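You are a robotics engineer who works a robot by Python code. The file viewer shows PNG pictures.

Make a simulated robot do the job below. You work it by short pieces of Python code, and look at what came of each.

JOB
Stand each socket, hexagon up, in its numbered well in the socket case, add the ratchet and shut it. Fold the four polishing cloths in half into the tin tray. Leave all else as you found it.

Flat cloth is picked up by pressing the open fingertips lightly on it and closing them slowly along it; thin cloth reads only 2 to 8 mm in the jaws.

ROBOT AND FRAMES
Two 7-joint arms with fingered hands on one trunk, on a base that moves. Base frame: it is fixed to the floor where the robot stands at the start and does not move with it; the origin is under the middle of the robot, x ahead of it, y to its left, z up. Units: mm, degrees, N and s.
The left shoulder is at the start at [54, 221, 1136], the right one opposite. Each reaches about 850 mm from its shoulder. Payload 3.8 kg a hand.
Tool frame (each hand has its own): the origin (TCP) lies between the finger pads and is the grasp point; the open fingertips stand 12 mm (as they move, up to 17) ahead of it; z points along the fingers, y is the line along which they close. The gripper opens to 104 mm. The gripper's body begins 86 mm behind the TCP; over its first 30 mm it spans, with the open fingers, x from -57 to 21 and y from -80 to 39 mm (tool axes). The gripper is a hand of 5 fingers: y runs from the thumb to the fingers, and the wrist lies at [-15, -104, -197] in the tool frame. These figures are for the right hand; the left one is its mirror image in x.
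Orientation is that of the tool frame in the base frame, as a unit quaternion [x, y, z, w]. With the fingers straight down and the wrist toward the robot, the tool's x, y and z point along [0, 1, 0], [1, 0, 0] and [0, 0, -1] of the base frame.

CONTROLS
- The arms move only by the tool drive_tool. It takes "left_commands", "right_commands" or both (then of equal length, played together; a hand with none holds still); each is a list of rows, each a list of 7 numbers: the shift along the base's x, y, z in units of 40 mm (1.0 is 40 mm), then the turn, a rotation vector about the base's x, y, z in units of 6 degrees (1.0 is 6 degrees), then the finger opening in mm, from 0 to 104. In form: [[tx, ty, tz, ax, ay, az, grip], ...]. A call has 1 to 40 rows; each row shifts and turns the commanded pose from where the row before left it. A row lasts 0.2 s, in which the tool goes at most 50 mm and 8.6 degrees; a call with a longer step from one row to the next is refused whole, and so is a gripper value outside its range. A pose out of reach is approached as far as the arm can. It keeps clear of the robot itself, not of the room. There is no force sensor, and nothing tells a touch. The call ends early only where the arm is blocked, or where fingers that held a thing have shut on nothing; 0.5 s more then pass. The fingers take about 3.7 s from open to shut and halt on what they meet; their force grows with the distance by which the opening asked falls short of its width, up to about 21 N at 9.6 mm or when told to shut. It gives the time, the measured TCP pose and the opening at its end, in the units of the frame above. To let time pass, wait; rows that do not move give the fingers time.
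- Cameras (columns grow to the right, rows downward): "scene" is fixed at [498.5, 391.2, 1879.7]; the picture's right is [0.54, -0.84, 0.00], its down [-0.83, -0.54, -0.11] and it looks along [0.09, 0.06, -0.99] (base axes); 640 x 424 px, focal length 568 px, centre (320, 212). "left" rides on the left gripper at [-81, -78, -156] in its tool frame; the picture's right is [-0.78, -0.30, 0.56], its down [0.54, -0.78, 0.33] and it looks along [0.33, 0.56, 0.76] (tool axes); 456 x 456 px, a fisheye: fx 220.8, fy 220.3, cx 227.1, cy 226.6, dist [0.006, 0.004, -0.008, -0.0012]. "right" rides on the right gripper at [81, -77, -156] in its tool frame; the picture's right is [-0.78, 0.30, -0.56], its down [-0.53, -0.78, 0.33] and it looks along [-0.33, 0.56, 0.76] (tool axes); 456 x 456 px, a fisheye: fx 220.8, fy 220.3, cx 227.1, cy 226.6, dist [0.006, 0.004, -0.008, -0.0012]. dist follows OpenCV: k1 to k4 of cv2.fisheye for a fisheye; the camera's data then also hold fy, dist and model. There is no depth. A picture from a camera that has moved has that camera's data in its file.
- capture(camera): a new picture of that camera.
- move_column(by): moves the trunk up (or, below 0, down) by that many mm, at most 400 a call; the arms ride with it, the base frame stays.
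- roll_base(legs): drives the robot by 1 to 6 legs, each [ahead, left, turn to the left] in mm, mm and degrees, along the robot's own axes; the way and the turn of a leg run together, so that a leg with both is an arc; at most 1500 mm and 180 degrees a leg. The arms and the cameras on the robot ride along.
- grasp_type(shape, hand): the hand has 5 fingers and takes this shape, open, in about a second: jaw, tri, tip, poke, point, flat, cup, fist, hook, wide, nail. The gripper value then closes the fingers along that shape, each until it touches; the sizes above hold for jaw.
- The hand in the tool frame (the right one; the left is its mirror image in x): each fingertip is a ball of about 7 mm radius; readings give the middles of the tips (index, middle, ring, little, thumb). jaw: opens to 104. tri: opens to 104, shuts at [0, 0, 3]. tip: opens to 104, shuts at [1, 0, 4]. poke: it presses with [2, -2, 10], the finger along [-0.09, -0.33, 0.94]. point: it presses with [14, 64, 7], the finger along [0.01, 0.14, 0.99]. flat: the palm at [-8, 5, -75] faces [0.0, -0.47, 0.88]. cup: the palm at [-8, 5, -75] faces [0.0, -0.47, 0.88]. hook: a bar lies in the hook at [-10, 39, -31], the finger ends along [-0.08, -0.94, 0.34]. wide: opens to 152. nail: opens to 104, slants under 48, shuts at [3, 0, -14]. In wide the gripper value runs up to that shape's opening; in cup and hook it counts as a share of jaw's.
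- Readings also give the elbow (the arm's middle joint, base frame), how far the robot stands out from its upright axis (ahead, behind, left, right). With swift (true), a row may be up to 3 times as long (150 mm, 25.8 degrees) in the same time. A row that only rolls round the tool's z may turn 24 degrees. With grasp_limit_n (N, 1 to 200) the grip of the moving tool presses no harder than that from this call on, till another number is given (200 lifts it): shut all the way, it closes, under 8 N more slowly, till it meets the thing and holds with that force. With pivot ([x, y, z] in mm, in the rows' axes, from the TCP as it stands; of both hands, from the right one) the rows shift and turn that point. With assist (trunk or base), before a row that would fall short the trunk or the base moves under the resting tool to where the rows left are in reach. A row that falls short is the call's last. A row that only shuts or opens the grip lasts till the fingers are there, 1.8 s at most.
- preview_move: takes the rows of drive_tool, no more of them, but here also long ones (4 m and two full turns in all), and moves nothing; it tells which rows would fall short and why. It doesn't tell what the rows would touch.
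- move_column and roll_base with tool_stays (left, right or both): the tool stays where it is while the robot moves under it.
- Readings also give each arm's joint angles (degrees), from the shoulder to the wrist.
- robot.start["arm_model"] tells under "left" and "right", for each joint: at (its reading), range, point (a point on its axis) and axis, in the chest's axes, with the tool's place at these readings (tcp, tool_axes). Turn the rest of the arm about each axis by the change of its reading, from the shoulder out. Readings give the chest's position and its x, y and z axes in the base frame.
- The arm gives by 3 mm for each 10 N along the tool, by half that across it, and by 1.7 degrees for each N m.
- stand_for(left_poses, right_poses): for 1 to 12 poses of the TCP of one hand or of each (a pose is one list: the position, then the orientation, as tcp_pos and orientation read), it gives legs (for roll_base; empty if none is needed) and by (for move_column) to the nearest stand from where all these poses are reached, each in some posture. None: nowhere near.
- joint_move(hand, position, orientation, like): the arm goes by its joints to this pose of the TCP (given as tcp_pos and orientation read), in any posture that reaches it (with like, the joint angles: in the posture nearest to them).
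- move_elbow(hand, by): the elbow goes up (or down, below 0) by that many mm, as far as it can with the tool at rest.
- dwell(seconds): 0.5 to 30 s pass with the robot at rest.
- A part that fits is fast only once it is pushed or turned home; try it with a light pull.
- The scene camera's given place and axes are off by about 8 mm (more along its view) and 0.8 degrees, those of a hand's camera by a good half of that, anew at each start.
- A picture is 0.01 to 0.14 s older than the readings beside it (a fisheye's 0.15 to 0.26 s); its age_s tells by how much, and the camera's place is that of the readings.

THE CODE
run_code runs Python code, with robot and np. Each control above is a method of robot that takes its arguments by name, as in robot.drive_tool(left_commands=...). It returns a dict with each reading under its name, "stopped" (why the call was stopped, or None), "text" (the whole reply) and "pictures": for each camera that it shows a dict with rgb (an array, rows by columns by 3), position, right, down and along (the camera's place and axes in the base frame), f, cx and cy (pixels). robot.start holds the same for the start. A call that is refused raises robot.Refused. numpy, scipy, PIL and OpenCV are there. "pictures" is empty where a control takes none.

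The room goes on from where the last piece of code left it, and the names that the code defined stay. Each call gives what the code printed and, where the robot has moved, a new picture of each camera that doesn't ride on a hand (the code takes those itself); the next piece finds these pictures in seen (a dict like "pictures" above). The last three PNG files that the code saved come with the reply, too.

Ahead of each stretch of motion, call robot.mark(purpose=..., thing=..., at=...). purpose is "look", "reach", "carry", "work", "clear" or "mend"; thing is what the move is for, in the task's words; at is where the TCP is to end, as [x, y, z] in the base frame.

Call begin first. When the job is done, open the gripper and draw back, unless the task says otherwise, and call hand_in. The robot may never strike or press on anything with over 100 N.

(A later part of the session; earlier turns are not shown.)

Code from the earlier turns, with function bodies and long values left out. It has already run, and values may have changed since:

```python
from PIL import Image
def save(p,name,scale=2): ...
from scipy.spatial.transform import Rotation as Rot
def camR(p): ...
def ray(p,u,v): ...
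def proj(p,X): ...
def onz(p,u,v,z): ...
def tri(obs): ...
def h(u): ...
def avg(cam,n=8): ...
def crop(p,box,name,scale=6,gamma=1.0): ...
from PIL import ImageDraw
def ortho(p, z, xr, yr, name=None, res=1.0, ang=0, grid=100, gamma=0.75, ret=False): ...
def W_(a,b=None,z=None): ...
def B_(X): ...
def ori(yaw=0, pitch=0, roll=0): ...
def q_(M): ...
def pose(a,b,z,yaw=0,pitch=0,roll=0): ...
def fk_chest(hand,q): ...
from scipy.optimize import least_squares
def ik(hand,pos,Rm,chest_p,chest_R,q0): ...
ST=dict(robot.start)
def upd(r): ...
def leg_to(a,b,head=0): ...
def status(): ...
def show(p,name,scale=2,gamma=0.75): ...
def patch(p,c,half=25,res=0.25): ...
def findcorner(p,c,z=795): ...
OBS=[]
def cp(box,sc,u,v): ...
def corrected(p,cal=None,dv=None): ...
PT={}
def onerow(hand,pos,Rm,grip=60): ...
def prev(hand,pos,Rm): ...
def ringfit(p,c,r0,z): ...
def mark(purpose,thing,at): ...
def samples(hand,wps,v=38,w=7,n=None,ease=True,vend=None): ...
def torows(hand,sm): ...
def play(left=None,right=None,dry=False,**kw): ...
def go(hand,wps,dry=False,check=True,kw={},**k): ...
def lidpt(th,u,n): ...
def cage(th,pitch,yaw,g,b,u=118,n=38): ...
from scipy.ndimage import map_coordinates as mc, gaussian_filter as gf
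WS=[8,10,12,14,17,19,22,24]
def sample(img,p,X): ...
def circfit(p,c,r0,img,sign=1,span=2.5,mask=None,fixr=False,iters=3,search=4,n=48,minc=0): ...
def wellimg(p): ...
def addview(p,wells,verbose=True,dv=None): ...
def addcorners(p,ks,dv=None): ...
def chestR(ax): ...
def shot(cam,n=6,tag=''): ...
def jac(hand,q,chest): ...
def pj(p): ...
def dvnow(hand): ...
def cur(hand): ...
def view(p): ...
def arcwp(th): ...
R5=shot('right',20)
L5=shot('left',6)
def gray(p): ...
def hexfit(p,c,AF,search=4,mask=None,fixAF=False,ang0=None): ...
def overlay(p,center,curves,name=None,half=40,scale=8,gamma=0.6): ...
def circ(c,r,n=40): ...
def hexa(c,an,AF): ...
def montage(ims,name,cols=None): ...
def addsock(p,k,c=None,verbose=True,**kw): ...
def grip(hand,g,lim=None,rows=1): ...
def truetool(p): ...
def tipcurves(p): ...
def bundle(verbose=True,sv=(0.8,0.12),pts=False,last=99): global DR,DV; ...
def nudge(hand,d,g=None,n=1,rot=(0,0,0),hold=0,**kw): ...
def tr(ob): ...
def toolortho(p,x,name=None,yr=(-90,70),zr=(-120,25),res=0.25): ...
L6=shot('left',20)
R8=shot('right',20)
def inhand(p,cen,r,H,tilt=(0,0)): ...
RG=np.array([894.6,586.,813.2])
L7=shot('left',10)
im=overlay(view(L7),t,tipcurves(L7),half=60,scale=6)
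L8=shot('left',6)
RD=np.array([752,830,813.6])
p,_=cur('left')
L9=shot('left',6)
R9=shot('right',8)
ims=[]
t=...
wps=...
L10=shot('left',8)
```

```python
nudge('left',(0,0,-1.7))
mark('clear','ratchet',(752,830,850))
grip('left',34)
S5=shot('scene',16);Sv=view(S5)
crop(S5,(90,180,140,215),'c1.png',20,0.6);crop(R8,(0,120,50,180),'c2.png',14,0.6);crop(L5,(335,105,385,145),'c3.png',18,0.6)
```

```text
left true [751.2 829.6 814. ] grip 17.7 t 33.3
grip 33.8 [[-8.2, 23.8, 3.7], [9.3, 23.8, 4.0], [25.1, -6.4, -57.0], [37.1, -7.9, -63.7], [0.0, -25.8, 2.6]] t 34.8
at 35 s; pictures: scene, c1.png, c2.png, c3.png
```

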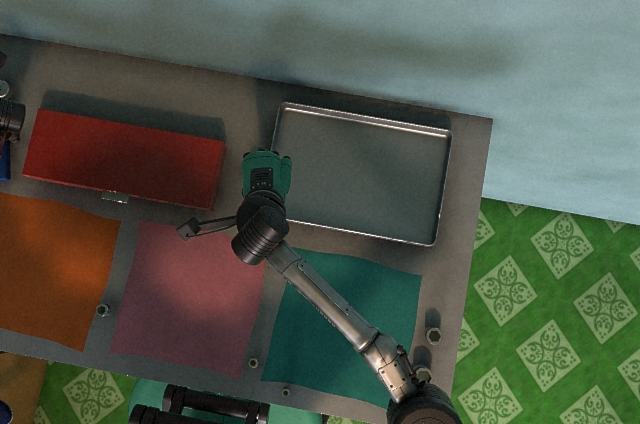

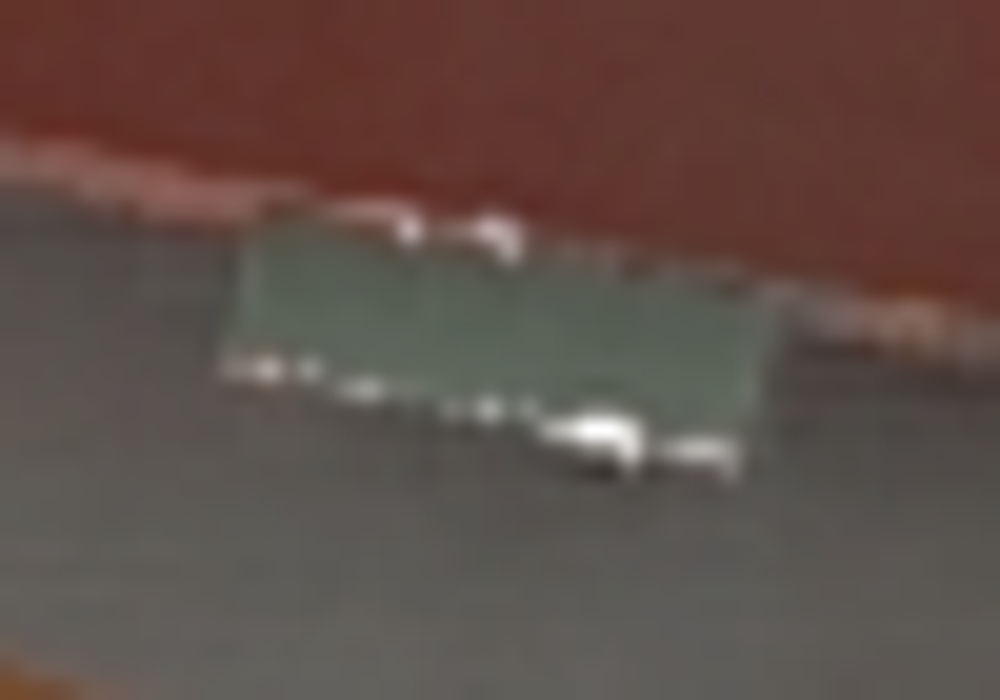

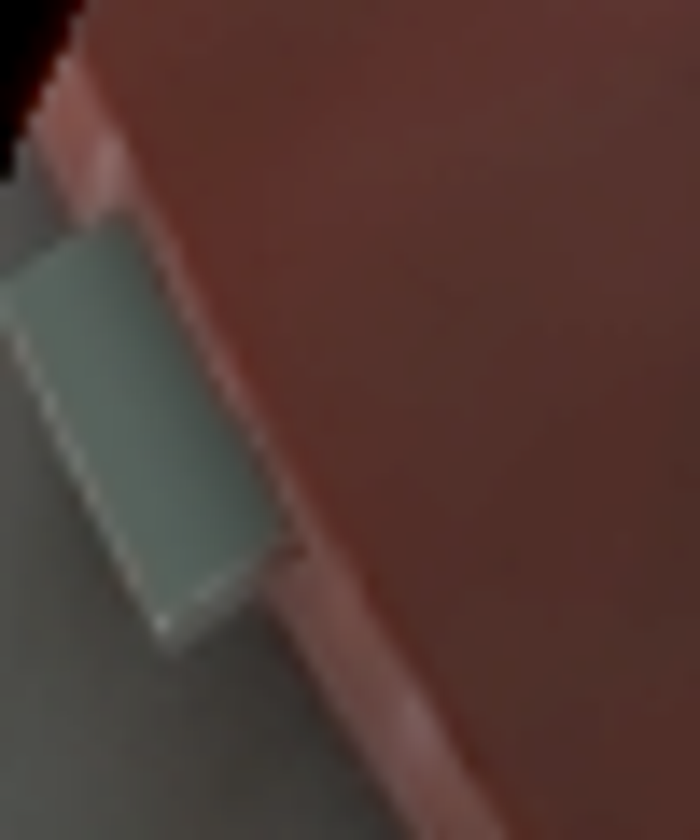

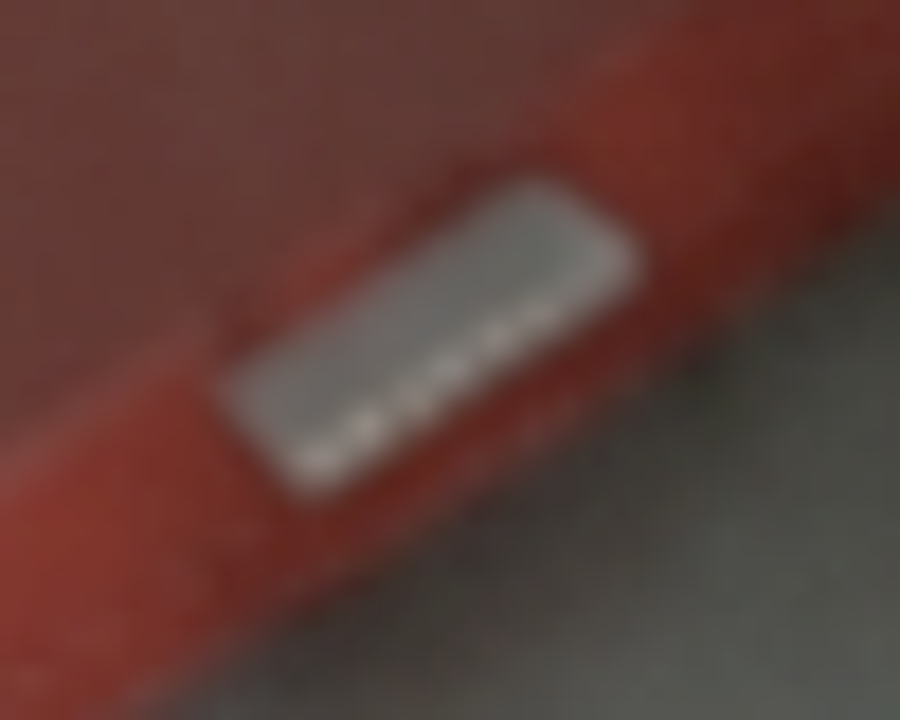

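```python
Rv=view(R8);Lv=view(L5)
print('front right top',tr([(Sv,*cp((90,180),20,738,460)),(Rv,*cp((0,120),14,160,628)),(Lv,*cp((335,105),18,640,252))]))
print('front left top',tr([(Sv,*cp((90,180),20,225,365)),(Rv,*cp((0,120),14,-2,292)),(Lv,*cp((335,105),18,312,462))]))
print('back right top',tr([(Sv,*cp((90,180),20,778,295)),(Rv,*cp((0,120),14,285,540)),(Lv,*cp((335,105),18,538,175))]))
print('back left top',tr([(Sv,*cp((90,180),20,255,205)),(Rv,*cp((0,120),14,122,210)),(Lv,*cp((335,105),18,218,390))]))
print('lid back right top',tr([(view(R5),h(342),h(648)),(Rv,h(338),h(366)),(view(L6),h(896),h(586)),(Lv,*cp((200,0),4,678,242))]))
print('lid front right top',tr([(Rv,h(184),h(499)),(Lv,*cp((200,0),4,836,332))]))
print('lid back left top',tr([(view(L6),h(241),h(749)),(Lv,*cp((200,0),4,225,531))]))
```

```text
front right top (array([674.1, 554.3, 842. ]), [1.2, 1.0, 0.6])
front left top (array([673.9, 602.5, 842.6]), [1.3, 1.1, 0.5])
back right top (array([689.2, 554.4, 842.2]), [0.9, 1.2, 0.5])
back left top (array([688.8, 603.2, 842.1]), [1.6, 1.3, 0.6])
lid back right top (array([818. , 405.1, 851. ]), [0.9, 0.3, 0.7, 1.3])
lid front right top (array([692.8, 404.4, 848.9]), [0.0, 0.0])
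lid back left top (array([815.6, 753.4, 846.9]), [1.7, 1.7])
at 35 s; pictures: none, as the robot has not moved
```

```python
HINGE=np.array([817.5,816.5])
def thumbpose(th,u,n,pitch,g,b=578,yaw=-8):
    Rm=ori(yaw,pitch);a,z=lidpt(th,u,n)
    return np.array([a,b,z])-B_(Rm@np.array([0,-(g/2+7.5),2.7])),Rm
pa,Rm=thumbpose(0,165,12,50,38);print(pa)
pb,_=thumbpose(0,137,7,50,38)
mark('reach','lid tab of the socket case',pb)
wps=[((751,828,860),ori(103,0),38,25),((700,720,905),ori(45,15),38),((655,600,895),ori(-3,42),38),(pa,Rm,38,22)]
go('left',wps);status()
L11=shot('left',10);R10=shot('right',8);t,Rm_=truetool(L11)
tab=np.array([[674,554,842],[674,603,842],[689,603,842],[689,554,842],[674,554,838],[674,603,838]])
montage([overlay(view(L11),t,tipcurves(L11)+[(tab,'red')],half=70,scale=5),overlay(view(R10),t,tipcurves(L11)+[(tab,'red')],half=50,scale=7)],'c1.png')
show(L11,'c2.png')
```

```text
[667.3 575.9 850.5]
23 rows: ['every row is in reach']
["left joints allow a turn about the tool's z of: [50.0, -140.0]"]
t 39.9 base [115.7 379.7] 0.0 chest [ 157.9  378.6 1065.4] bow 14.6
left [668.9 576.  854.3] yaw/pitch/roll [-8.7 49.6 -0.2] grip 37.2 tri q [ 41.2  75.3 -55.6 133.3 -34.1 -47.6 101. ] elb [255.7 875.9 976.1]
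right [745.9 302.4 920.3] yaw/pitch/roll [14.7 -0.1 -0.4] grip 24.5 tri q [ 112.8   36.8  -90.4   93.4 -109.3   67.4 -133.7] elb [ 444.     5.5 1091.1]
at 40 s; pictures: scene, c1.png, c2.png
```

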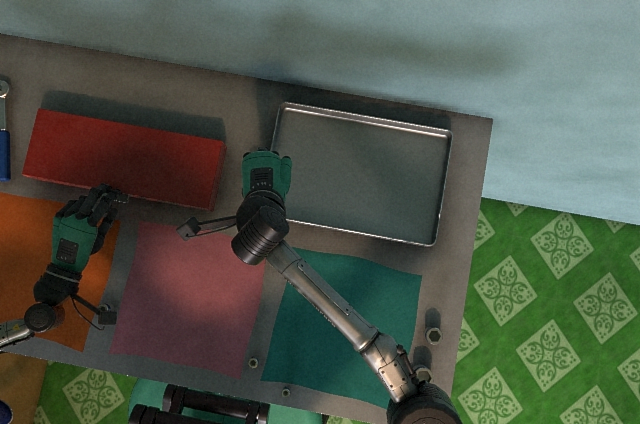

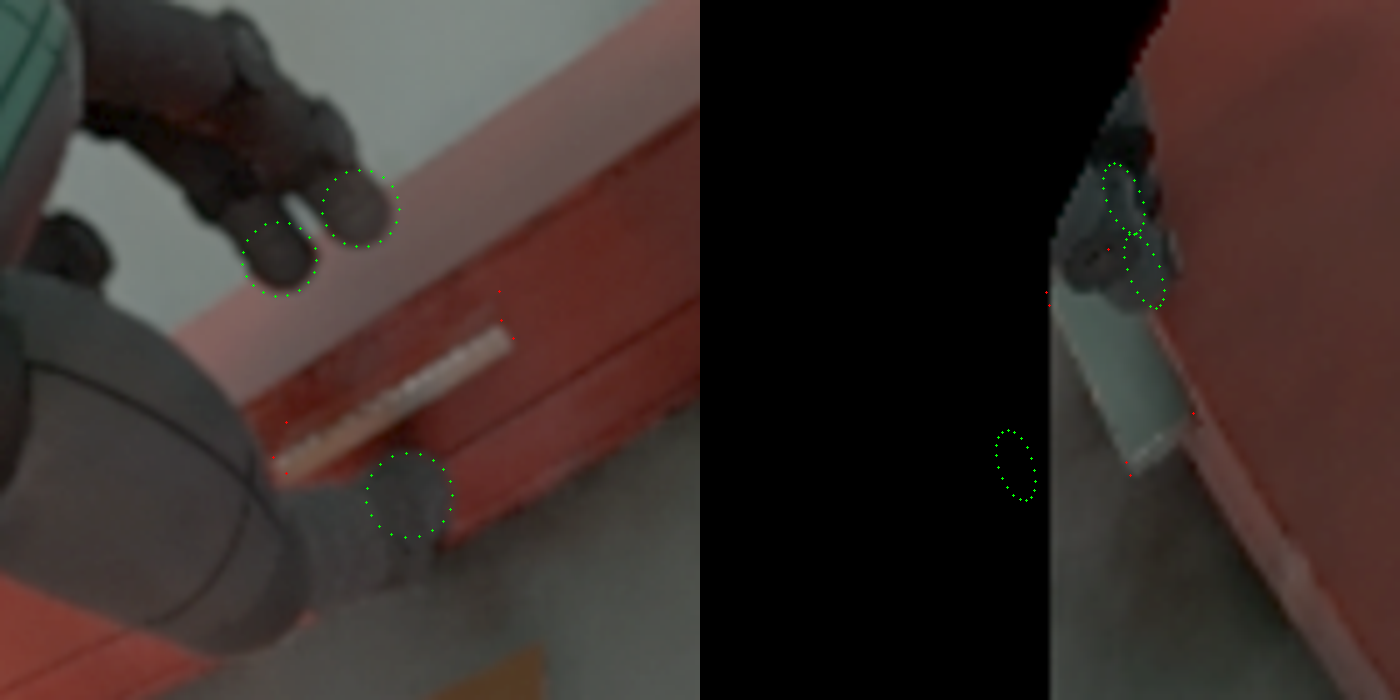

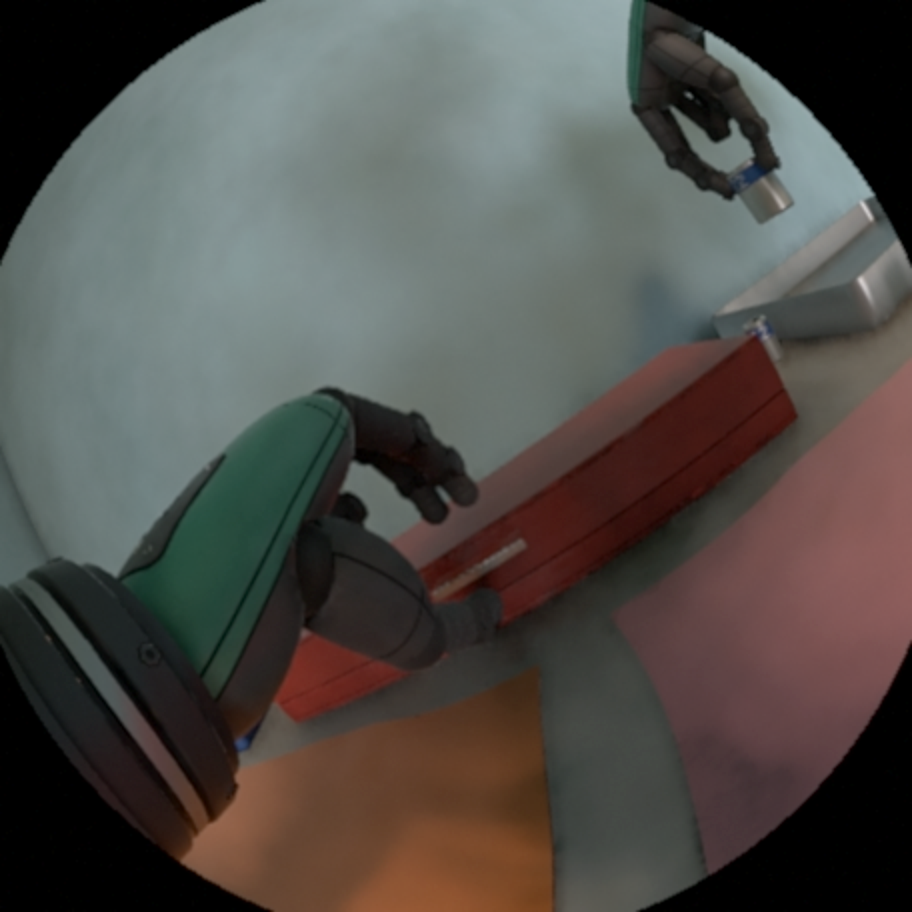

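```python
def twp(th,u,n,pitch,g,v=12):
    p,Rm=thumbpose(th,u,n,pitch,g);return (p,Rm,g,v)
go('left',[twp(0,150,7,50,38),twp(0,136.5,7,50,38,8)])
mark('work','lid of the socket case',twp(105,136.5,14.5,3,13)[0])
go('left',[twp(4,136.5,10,50,34,6),twp(9,136.5,12.5,50,31,7),twp(15,136.5,14,50,27,8)]);status()
L12=shot('left',8);R10=shot('right',8);show(L12,'c1.png');show(R10,'c2.png')
```

```text
5 rows: ['every row is in reach']
["left joints allow a turn about the tool's z of: [50.0, -150.0]"]
8 rows: ['every row is in reach']
["left joints allow a turn about the tool's z of: [40.0, -140.0]"]
t 43.2 base [115.7 379.7] 0.0 chest [ 158.   378.5 1065.4] bow 14.6
left [699.8 574.7 885.7] yaw/pitch/roll [-8.3 49.8  0.4] grip 28.7 tri q [ 47.   71.8 -53.1 130.6 -23.8 -45.9  92.2] elb [272.7 870.1 968.9]
right [746.  302.2 920.2] yaw/pitch/roll [14.7 -0.1 -0.4] grip 24.5 tri q [ 112.8   36.8  -90.4   93.4 -109.3   67.4 -133.7] elb [ 444.     5.5 1091.1]
at 43 s; pictures: scene, c1.png, c2.png
```

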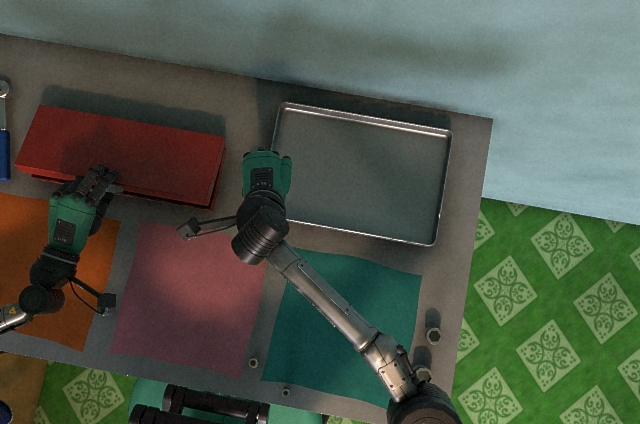

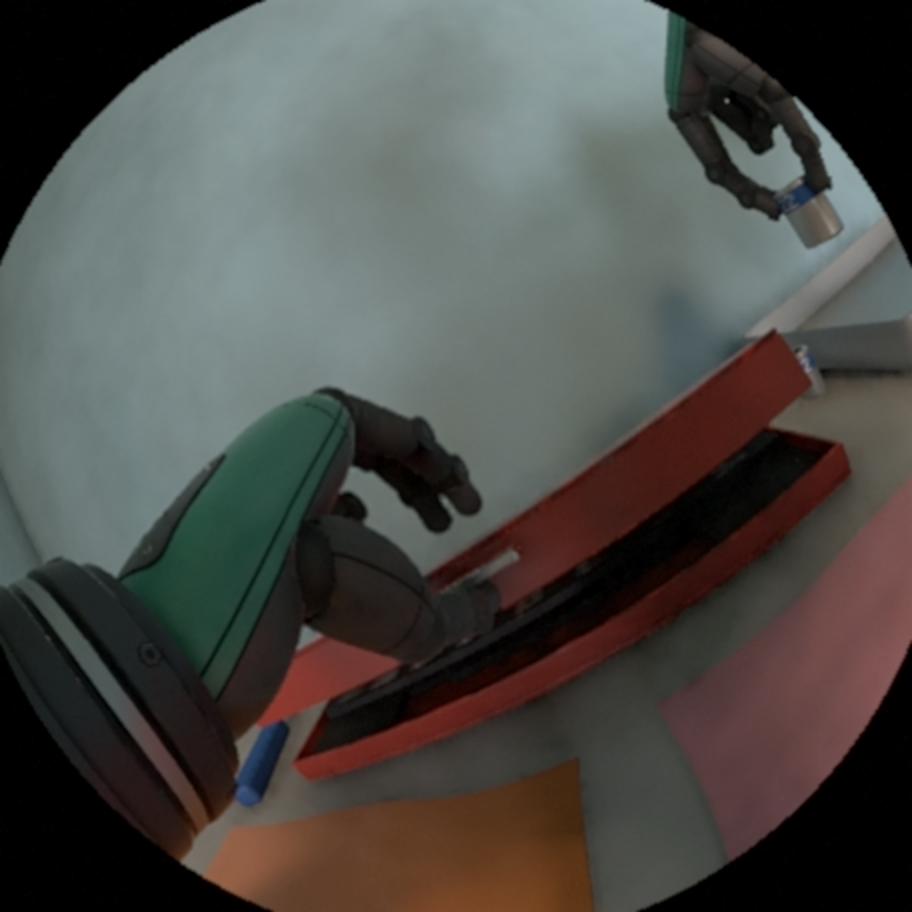

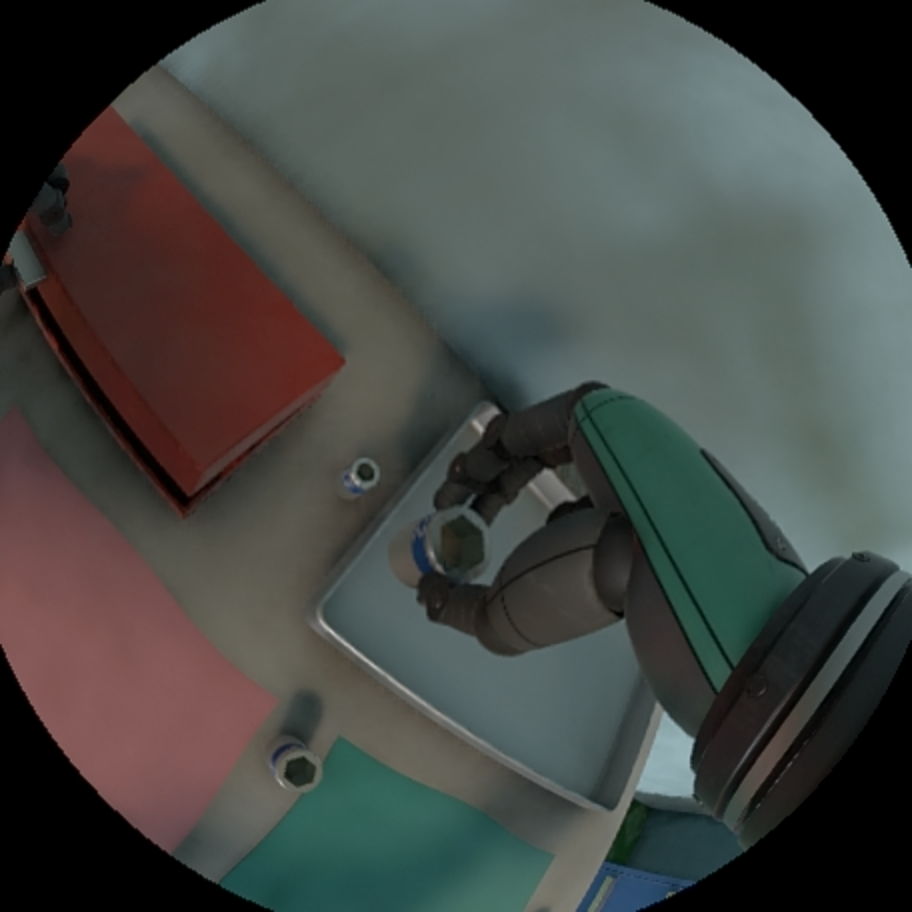

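```python
wps=[twp(25,137,14.5,50,22,14),twp(35,137,14.5,50,17,16),twp(45,137,14.5,47,13,16),twp(55,136.5,14.5,38,13,16),twp(65,136,14.5,30,13,16),twp(75,135.5,14.5,21,13,16),twp(85,135.5,14.5,13,13,14),twp(95,135.5,14.5,5,13,12),twp(103,135.5,14.5,-1,13,8)]
go('left',wps);status()
L13=shot('left',8);R10=shot('right',8);show(L13,'c1.png');show(R10,'c2.png')
```

```text
17 rows: ['every row is in reach']
["left joints allow a turn about the tool's z of: [30.0, -60.0]"]
t 47.1 base [115.8 379.8] 0.0 chest [ 156.9  378.1 1066.7] bow 14.4
left [873.4 572.6 955.7] yaw/pitch/roll [-8.7 -0.9 -0.5] grip 13.3 tri q [101.3  23.8 -60.   49.5  61.  -74.   12.6] elb [ 474.3  693.3 1055.9]
right [745.5 302.  920.3] yaw/pitch/roll [14.7 -0.1 -0.4] grip 25.5 tri q [ 112.6   36.7  -90.5   93.3 -109.4   67.2 -133.7] elb [ 443.9    5.8 1092.1]
at 47 s; pictures: scene, c1.png, c2.png
```

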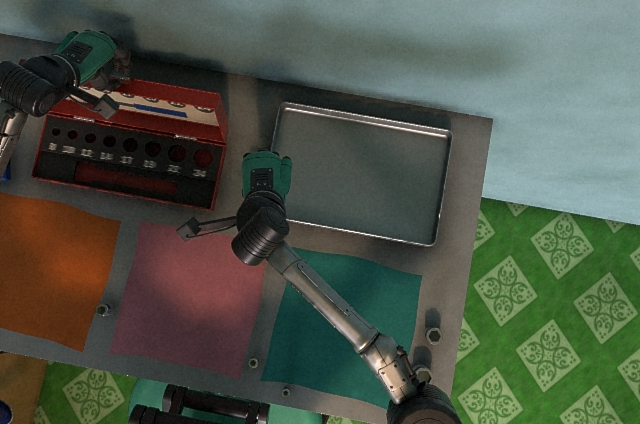

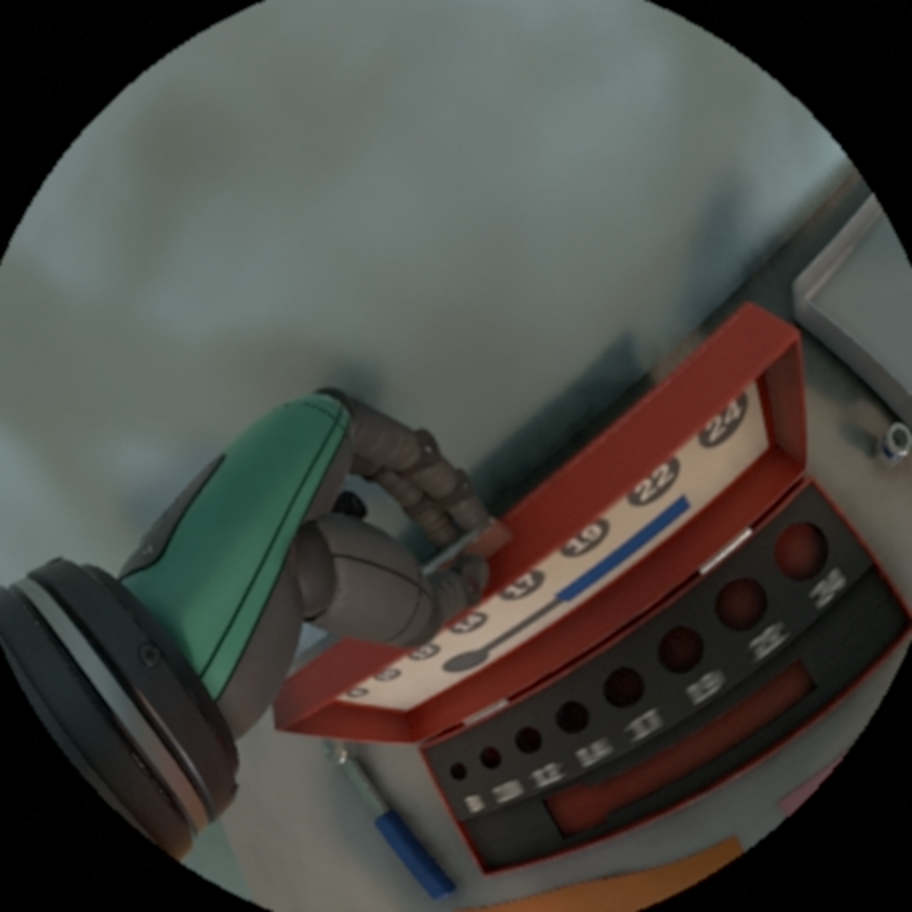

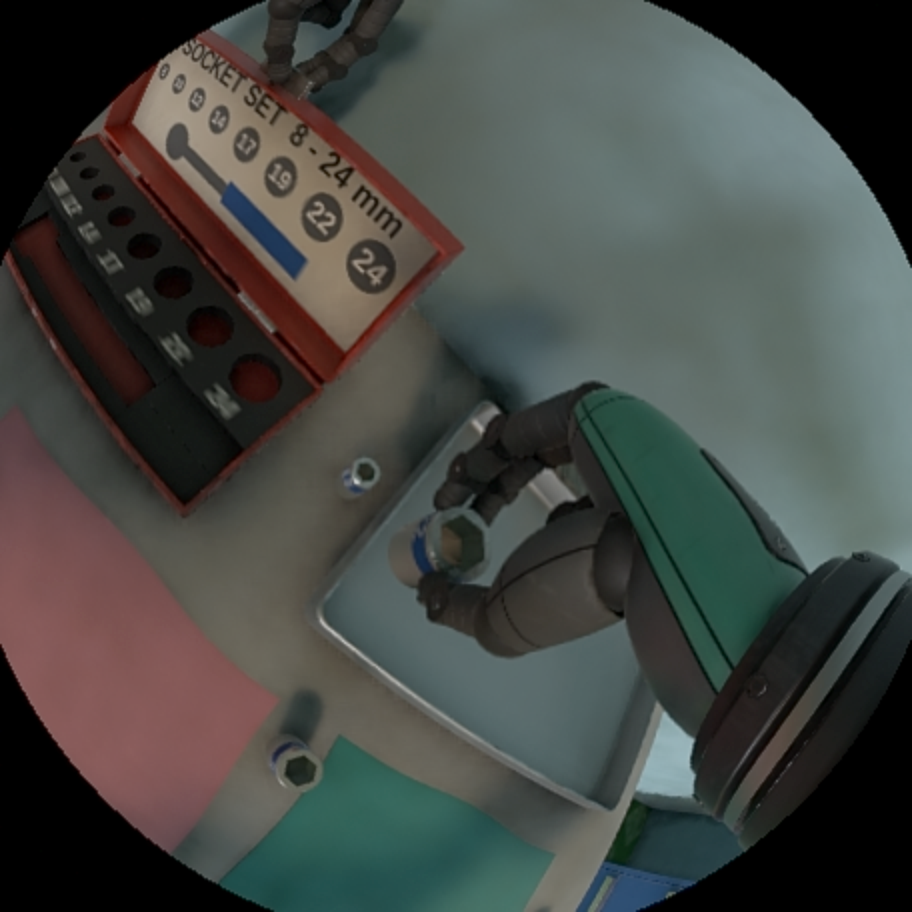

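```python
L13=shot('left',20);R10=shot('right',20);S6=shot('scene',16)
addview(L13,WS);addview(R10,WS[1:]);addview(S6,WS)
addsock(R10,'G');addsock(R10,'E');addsock(L13,'G');addcorners(R10,'g_fl p_fr g_fr')
bundle(last=4);print({k:np.round(PT[k],1).tolist() for k in PT if k[0] in 'wk'})
pl,Rl=cur('left')
F=PT['kF']
smL=samples('left',[(pl+[2,0,5],None,34),(pl+[8,0,38],None,34,20),((790,600,985),ori(-5,0),34),((590,600,930),ori(-5,0),34),((F[0],F[1],868),ori(-10,0),34,28)])
w=PT['w22']
smR0=samples('right',[((765,400,900),ori(14,0),0),((w[0]-2,w[1]-3,868),ori(14,0),0,25),((w[0]-.6,w[1],855),ori(14,0),0,10)])
pr,Rr=cur('right')
smR=[(pr,Rr,0)]*9+smR0
print(len(smL),len(smR));play(left=smL,right=smR,dry=True)
```

```text
35 8 [787.5 727.4 817.8] [ 7.   0.2 48. ]
35 10 [787.4 694.9 817.9] [ 8.5  0.1 48. ]
35 12 [787.3 660.  817.9] [ 9.8  0.2 48. ]
35 14 [787.4 622.3 817.9] [11.5  0.1 48. ]
35 17 [787.3 581.2 817.9] [13.5  0.2 48. ]
35 19 [787.5 536.6 817.9] [14.9  0.2 48. ]
35 22 [787.1 489.  817.8] [16.8  0.2 48. ]
35 24 [787.  438.2 817.8] [18.4  0.1 48. ]
36 10 [781.2 690.7 817.9] [ 7.   0.6 32. ]
36 12 [783.7 652.3 817.9] [10.   0.2 48. ]
36 14 [784.1 615.9 817.9] [11.3  0.2 48. ]
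36 17 [784.6 575.9 817.9] [13.4  0.2 48. ]
36 19 [784.9 532.8 817.9] [14.8  0.2 48. ]
36 22 [785.3 486.7 817.8] [16.8  0.2 48. ]
36 24 [785.7 437.2 817.8] [18.   0.2 48. ]
37 8 [783.1 729.6 817.8] [ 7.5  0.3 48. ]
37 10 [783.9 697.2 817.9] [ 8.9  0.2 48. ]
37 12 [783.7 662.2 817.9] [10.2  0.3 48. ]
37 14 [784.4 624.8 817.9] [11.6  0.3 48. ]
37 17 [784.9 583.9 817.9] [13.8  0.3 48. ]
37 19 [785.7 539.8 817.9] [15.3  0.4 48. ]
37 22 [785.8 492.7 817.8] [17.2  0.4 48. ]
37 24 [786.2 442.1 817.8] [18.4  0.5 48. ]
G 36 right [789.5 344.1 834.1] [ 1.1 10.8 25. ]
E 36 right [622.9 265.  837.9] [ 0.9 16.9 25. ]
G 35 left [789.6 341.7 834.1] [-0.  11.2 23.6]
scene [ 2.52  5.92  7.28  0.33 -0.78 -0.55] 
left [-1.63 -6.5   2.88 -0.14 -0.16 -0.24] [-0.04 -0.14 -0.15 -0.6  -0.28 -0.29  0.16]
right [-0.47 -3.62  1.89  0.04  0.04 -0.35] [ 0.41 -0.    0.11  0.23  0.41  0.15  0.11]
17 right rms 0.51 [-0.35  3.33  4.48  0.5  -0.08  0.04] res [-0.13  0.3  -0.42  0.03 -0.04 -0.06] []
35 left rms 0.08 [-0.71  3.39 -3.46  0.39  0.71  0.57] res [-0.56  0.13  0.01  0.1   0.13 -0.06] []
36 right rms 0.4 [-1.56  2.73  4.12  0.27  0.    0.13] res [-0.04  0.91  0.18  0.04  0.03  0.02] [('w10', [1.8, 0.5])]
37 scene rms 0.09 []
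{'w10': [783.8, 697.3, 817.8], 'w12': [784.1, 662.2, 817.8], 'w14': [784.6, 624.7, 817.8], 'w17': [784.9, 583.8, 817.8], 'w19': [785.4, 539.6, 817.8], 'w22': [785.6, 492.5, 817.8], 'w24': [786.2, 442.0, 817.8], 'w8': [783.4, 729.6, 817.8], 'kA': [544.9, -38.3, 838.8], 'kB': [469.8, -31.2, 841.7], 'kC': [395.8, 202.8, 828.9], 'kD': [435.7, 270.3, 833.2], 'kE': [622.7, 265.8, 837.9], 'kF': [475.1, 558.0, 835.7], 'kG': [789.2, 345.5, 834.2], 'kH': [880.1, 405.7, 839.4]}
19 19
19 rows: ['left hand would fall short: row 15, 16, 17, 18, 19 (row 15: joint 4 at its end (1 is at the shoulder); short by 6.0 mm and 0.0 degrees; the last pose is in reach with the trunk moved by 150.0 mm; with assist the robot looks for a place from which the rows are in reach)']
at 47 s; pictures: scene
```

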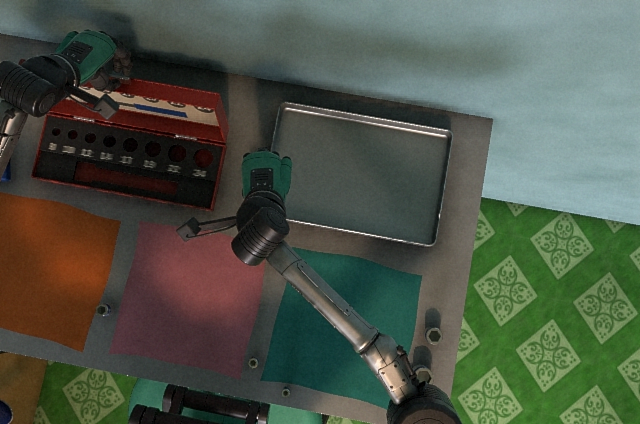

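```python
OBS[:]=[o for o in OBS if not(o[0]==36 and o[1]=='w10')]
smL=samples('left',[(pl+[2,0,5],None,34),(pl+[8,0,38],None,34,20),((790,600,985),ori(-12,0),34),((600,600,930),ori(-48,0),34),((F[0],F[1],866),ori(-68,0),34,28)])
smR=[(pr,Rr,0)]*9+smR0
if play(left=smL,right=smR,dry=True):
    mark('carry','socket 22',(w[0],w[1],836))
    play(left=smL,right=smR);status()
    R11=shot('right',24);L14=shot('left',24)
    t,Rm=truetool(R11);print(t)
    cv=inhand(R11,(0,0.6,-5.3),15.7,38.5)+[(circ(w,16.9),'red')]
    montage([overlay(view(R11),t+[0,0,-15],cv,half=50,scale=7),overlay(view(L14),t+[0,0,-15],cv,half=25,scale=14)],'c1.png');show(R11,'c2.png');show(L14,'c3.png')
```

```text
20 rows: ['every row is in reach']
["left joints allow a turn about the tool's z of: [190.0, 0.0]", "right joints allow a turn about the tool's z of: [40.0, -30.0]"]
t 53.1 base [115.7 379.7] 0.0 chest [ 157.6  378.6 1065.6] bow 14.6
left [475.2 556.7 864.3] yaw/pitch/roll [-68.5   0.5   0. ] grip 33.6 tri q [ 65.8  92.8 -50.6 141.9 105.6 -53.8 -23.3] elb [ 215.   892.7 1065.1]
right [786.7 491.3 851.1] yaw/pitch/roll [13.8  0.  -0.5] grip 25.5 tri q [ 105.9   -1.3  -93.8   56.3 -115.    62.3 -128.9] elb [ 486.8  192.5 1061. ]
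[785.5 493.2 855.1]
at 53 s; pictures: scene, c1.png, c2.png, c3.png
```

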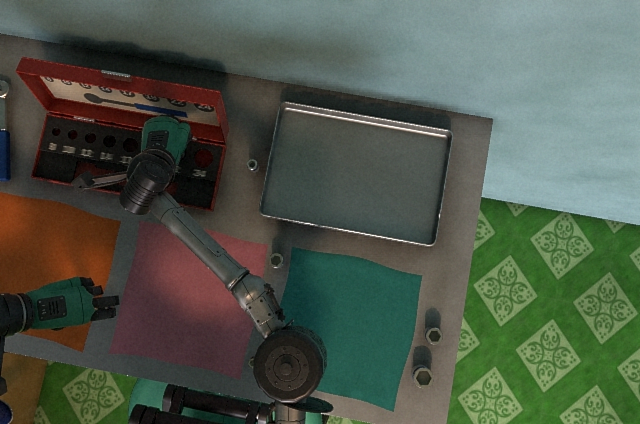

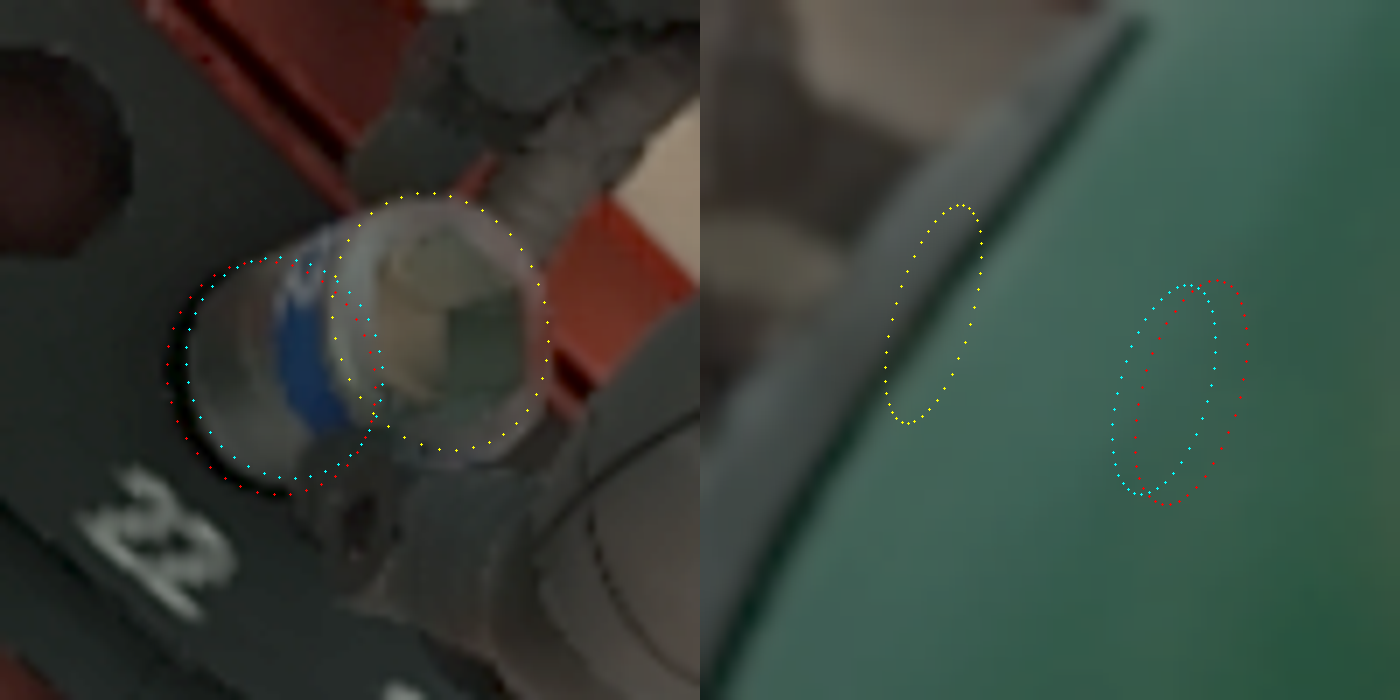

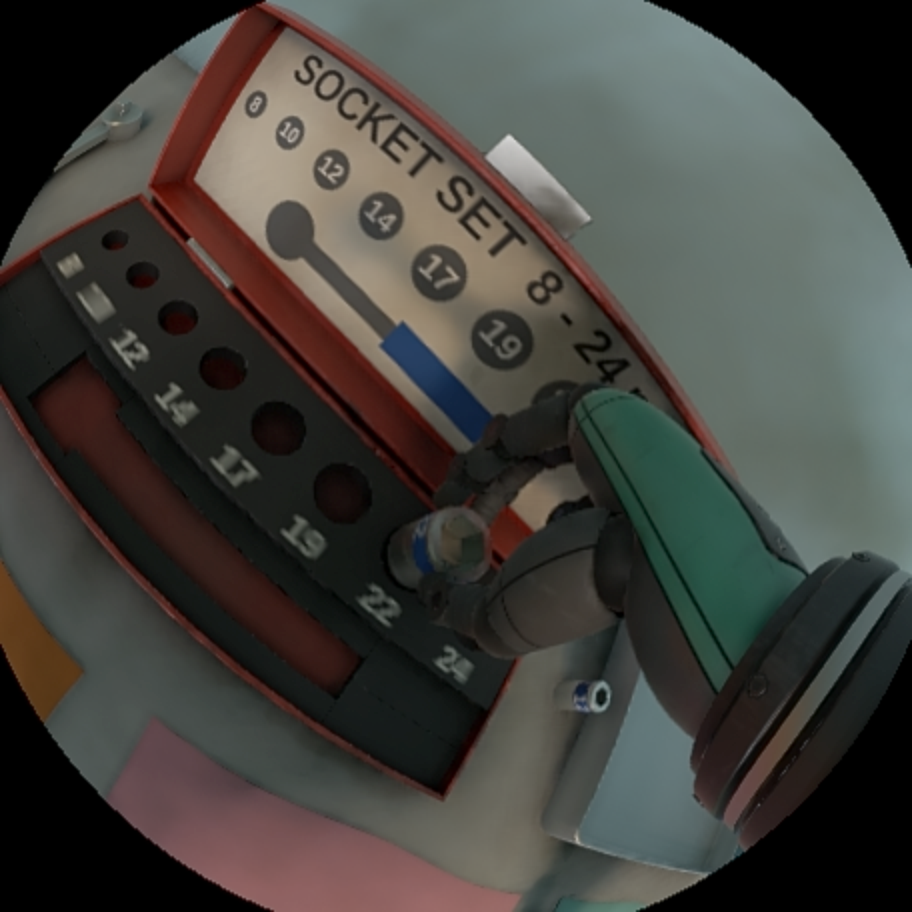

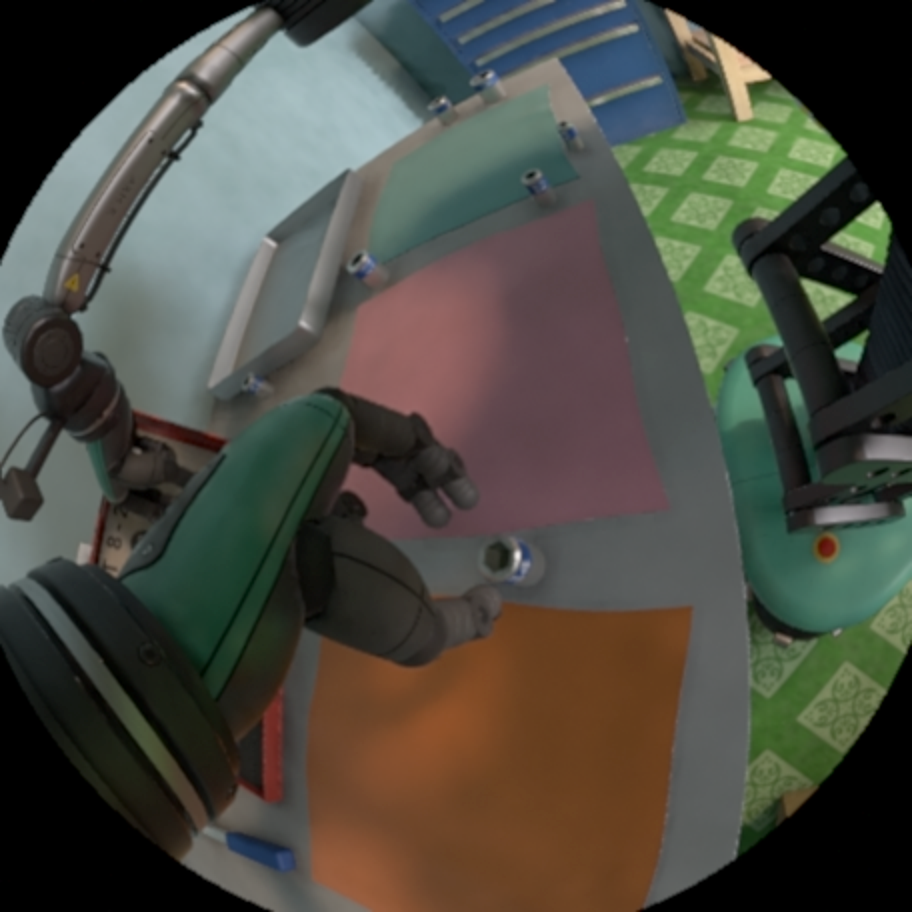

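```python
def camtool(p):
    """camera model in the tool frame"""
    q=corrected(p);o=dict(q);o['position']=p['Rt'].T@(q['position']-p['tcp']);M=camR(q)@p['Rt'];o['right'],o['down'],o['along']=M;return o
def cylpts(ct,x,H,nb=30):
    # x: cx,cy,ztop,tiltx,tilty,r ; outline points (tool frame) and a point slightly outside each
    ax=Rot.from_rotvec(np.radians([x[3],x[4],0])).as_matrix();c0=np.array([x[0],x[1],x[2]]);r=x[5]
    v=ax.T@(ct['position']-c0);ph=np.arctan2(v[1],v[0]);al=np.arccos(r/np.hypot(v[0],v[1]))
    out=[]
    for t in np.linspace(-al,al,nb): out.append((np.array([r*np.cos(ph+t),r*np.sin(ph+t),H]),np.array([np.cos(ph+t),np.sin(ph+t),.6*np.cos(t)]),0))
    for s in(-1,1):
        for z in np.linspace(2,H-2,10): out.append((np.array([r*np.cos(ph+s*al),r*np.sin(ph+s*al),z]),np.array([np.cos(ph+s*al),np.sin(ph+s*al),0]),1))
    for t in np.linspace(al,2*np.pi-al,nb): out.append((np.array([r*np.cos(ph+t),r*np.sin(ph+t),0]),np.array([np.cos(ph+t),np.sin(ph+t),0]),2))
    X=c0+np.array([o[0] for o in out])@ax.T;N=np.array([o[1] for o in out])@ax.T
    return X,N,np.array([o[2] for o in out])
def cylfit(ps,x0,H,free=(0,1,3,4,5),span=2.2,prior=None,iters=3,show_=None):
    x=np.array(x0,float);cts=[camtool(p) for p in ps]
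    for it in range(iters):
        E=[]
        for p,ct in zip(ps,cts):
            X,N,kind=cylpts(ct,x,H);uv=proj(ct,X);n=proj(ct,X+N*.3)-uv
            tg=np.gradient(uv,axis=0);nn=np.stack([tg[:,1],-tg[:,0]],-1)
            bad=np.r_[True,kind[1:]!=kind[:-1]]|np.r_[kind[1:]!=kind[:-1],True]|(np.linalg.norm(tg,axis=1)>5)
            nn[bad]=n[bad];nn*=np.sign((nn*n).sum(1))[:,None];nn/=np.linalg.norm(nn,axis=1)[:,None]
            t=np.arange(-span,span+.01,.1);S_=uv[:,None]+nn[:,None]*t[None,:,None]
            im=np.sqrt(p['rgb'].astype(float)+4)
            pr=np.stack([mc(im[...,c],[S_[...,1],S_[...,0]],order=3,mode='nearest') for c in range(3)],-1)
            g=np.linalg.norm(gf(np.gradient(pr,axis=1),(0,2,0)),axis=-1)*10
            k=g.argmax(1);gm=g.max(1);ok=(k>1)&(k<len(t)-2)&(gm>0.35)
            # thumb hides part of the outline
            th=proj(ct,p['tips'][4]);ok&=np.linalg.norm(uv-th,axis=1)>12
            E.append((ct,uv+nn*t[k][:,None],nn,ok,np.minimum(gm,1.2)))
        def f(v):
            y=x.copy();y[list(free)]=v;r=[]
            for ct,e,nn,ok,wt in E:
                r.append((((proj(ct,cylpts(ct,y,H)[0])-e)*nn).sum(1)*wt)[ok]/.3)
            r.append((y-np.array(x0))/(np.array([3,3,2,3,3,1.]) if prior is None else prior));return np.concatenate(r)
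        rs=least_squares(f,x[list(free)],loss='cauchy',f_scale=1);x[list(free)]=rs.x
    ax=Rot.from_rotvec(np.radians([x[3],x[4],0])).as_matrix();bot=x[:3]+ax@[0,0,H]
    if show_:
        ims=[]
        for p,(ct,e,nn,ok,wt) in zip(ps,E):
            u0,v0=np.round(proj(ct,x[:3]+[0,0,H/2])).astype(int)-35;sc=9
            im=Image.fromarray((255*(p['rgb'][v0:v0+70,u0:u0+70]/255.)**.5).astype(np.uint8)).resize((70*sc,70*sc),Image.BICUBIC);d=ImageDraw.Draw(im)
            for pts,col in((proj(ct,cylpts(ct,x,H)[0]),'yellow'),(e[ok],'red')):
                for a,b in pts: a=(a-u0+.5)*sc;b=(b-v0+.5)*sc;d.ellipse([a-1,b-1,a+1,b+1],fill=col)
            ims.append(im)
        montage(ims,show_)
    return x,bot
a2=lambda x:np.array2string(np.asarray(x),precision=2)
for ps in([R8],[R10],[R11],[R10,R11]):
    x,bot=cylfit(ps,[0,0.3,-5.3,0,0,15.9],38,show_='c1.png');print(a2(x),a2(bot))
addview(R11,WS[:6]);addsock(R11,'G');addcorners(R11,'p_fl o_fr')
addsock(L14,'F');addsock(L14,'E');addcorners(L14,'p_nl p_nr o_nr g_nl g_nr')
bundle(last=3)
t,Rm=truetool(R11);print('tool',a2(t),'bottom',a2(t+Rm@bot),'well',a2(PT['w22']))
print(circfit(view(R11),PT['w22'],16.9,wellimg(R11),mask=lambda th:(np.cos(th-np.radians(150))>0.2),search=0,span=1.2,fixr=True))
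print('axis',a2(np.degrees((Rm@Rot.from_rotvec(np.radians([x[3],x[4],0])).as_matrix())[:2,2])))
```

```text
[-0.23  1.55 -5.3   2.75 -1.25 16.01] [-1.06 -0.27 32.65]
[-1.51  0.63 -5.3   1.88  2.07 15.87] [-0.14 -0.61 32.65]
[-0.4  -0.39 -5.3  -0.84 -1.09 16.59] [-1.12  0.16 32.69]
[-0.34 -0.65 -5.3  -1.46 -1.21 16.6 ] [-1.14  0.32 32.68]
38 8 [782.4 721.4 817.8] [ 7.5  0.1 48. ]
38 10 [782.7 690.1 817.8] [ 8.8  0.1 48. ]
38 12 [783.  656.2 817.8] [10.2  0.1 48. ]
38 14 [783.4 620.  817.8] [11.5  0.1 48. ]
38 17 [784.  580.4 817.8] [13.4  0.1 48. ]
38 19 [784.2 537.8 817.8] [14.7  0.1 48. ]
G 38 right [788.8 345.  834.2] [ 0.2 11.3 25. ]
F 39 left [475.3 559.9 835.7] [ 0.9 13.2 19.7]
E 39 left [620.3 271.6 837.9] [ 1.4  9.4 22.1]
no p_nr [394.1 282.5]
no g_nl [399.3 245.8]
no g_nr None
scene [ 3.23  5.89  7.3   0.34 -0.8  -0.5 ] 
left [-1.41 -6.45  2.87 -0.11 -0.24 -0.17] [-0.05 -0.22 -0.17 -0.59 -0.3  -0.19  0.18]
right [-0.42 -3.76  1.87  0.01  0.03 -0.34] [ 0.42 -0.    0.09  0.2   0.39  0.12  0.1 ]
37 scene rms 0.09 []
38 right rms 0.11 [-0.78  2.33  4.71  0.33  0.01  0.09] res [0.08 0.58 0.54 0.06 0.02 0.04] []
39 left rms 0.1 [ 2.77  1.57 -1.38  0.08  0.15  0.49] res [-0.06 -0.8   0.01 -0.06 -0.04 -0.01] []
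tool [785.93 493.67 855.81] bottom [786.58 492.54 823.14] well [786.22 492.39 817.46]
(array([786.1, 492.8, 817.5]), 16.9, 0.23486492284983804, 20)
axis [ 1.83 -0.99]
at 53 s; pictures: c1.png
```

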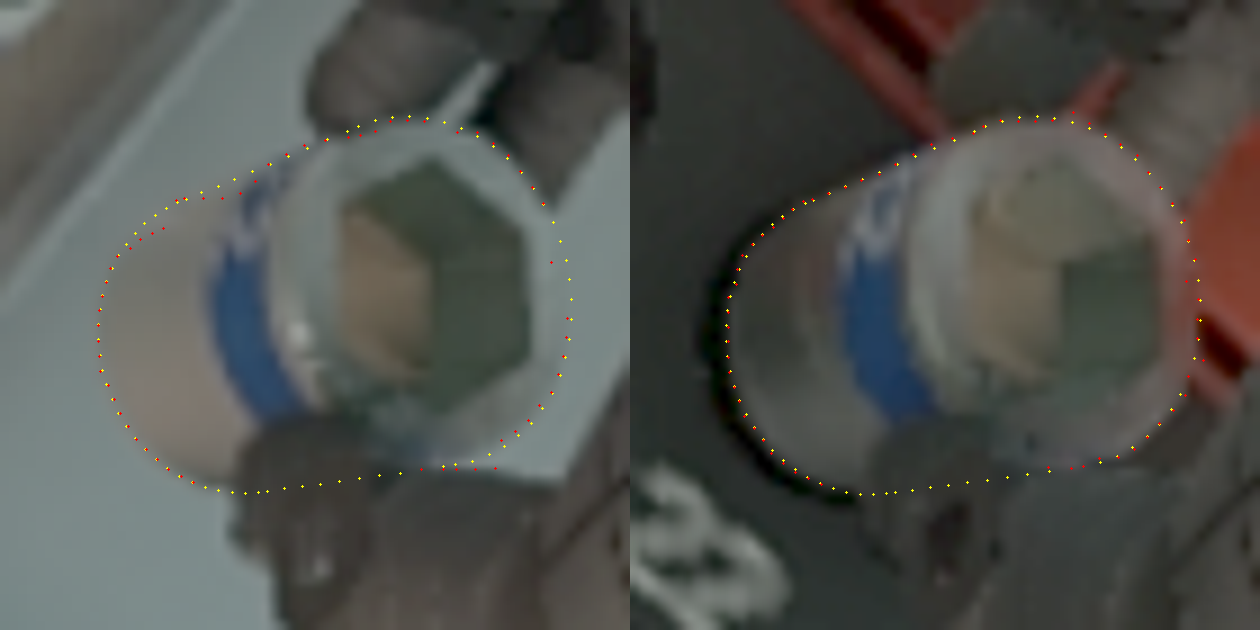

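```python
mark('carry','socket 22',(786,493,836.5))
nudge('right',(-0.3,0.1,-10),n=3)
R12=shot('right',16)
def handcrop(p,half=45,scale=8,gamma=.55,z=8):
    t,Rm=truetool(p);return overlay(view(p),t+Rm@np.array([0,0,z]),[],half=half,scale=scale,gamma=gamma)
montage([handcrop(R11),handcrop(R12)],'c1.png');print(ST['right_fingertips'])
```

```text
right true [785.7 492.7 845.2] grip 25.5 t 53.9
[[8.0, 18.6, 4.1], [-8.9, 19.9, 4.5], [-24.5, -3.9, -66.2], [-37.3, -4.6, -70.6], [0.1, -20.5, 3.4]]
at 54 s; pictures: scene, c1.png
```

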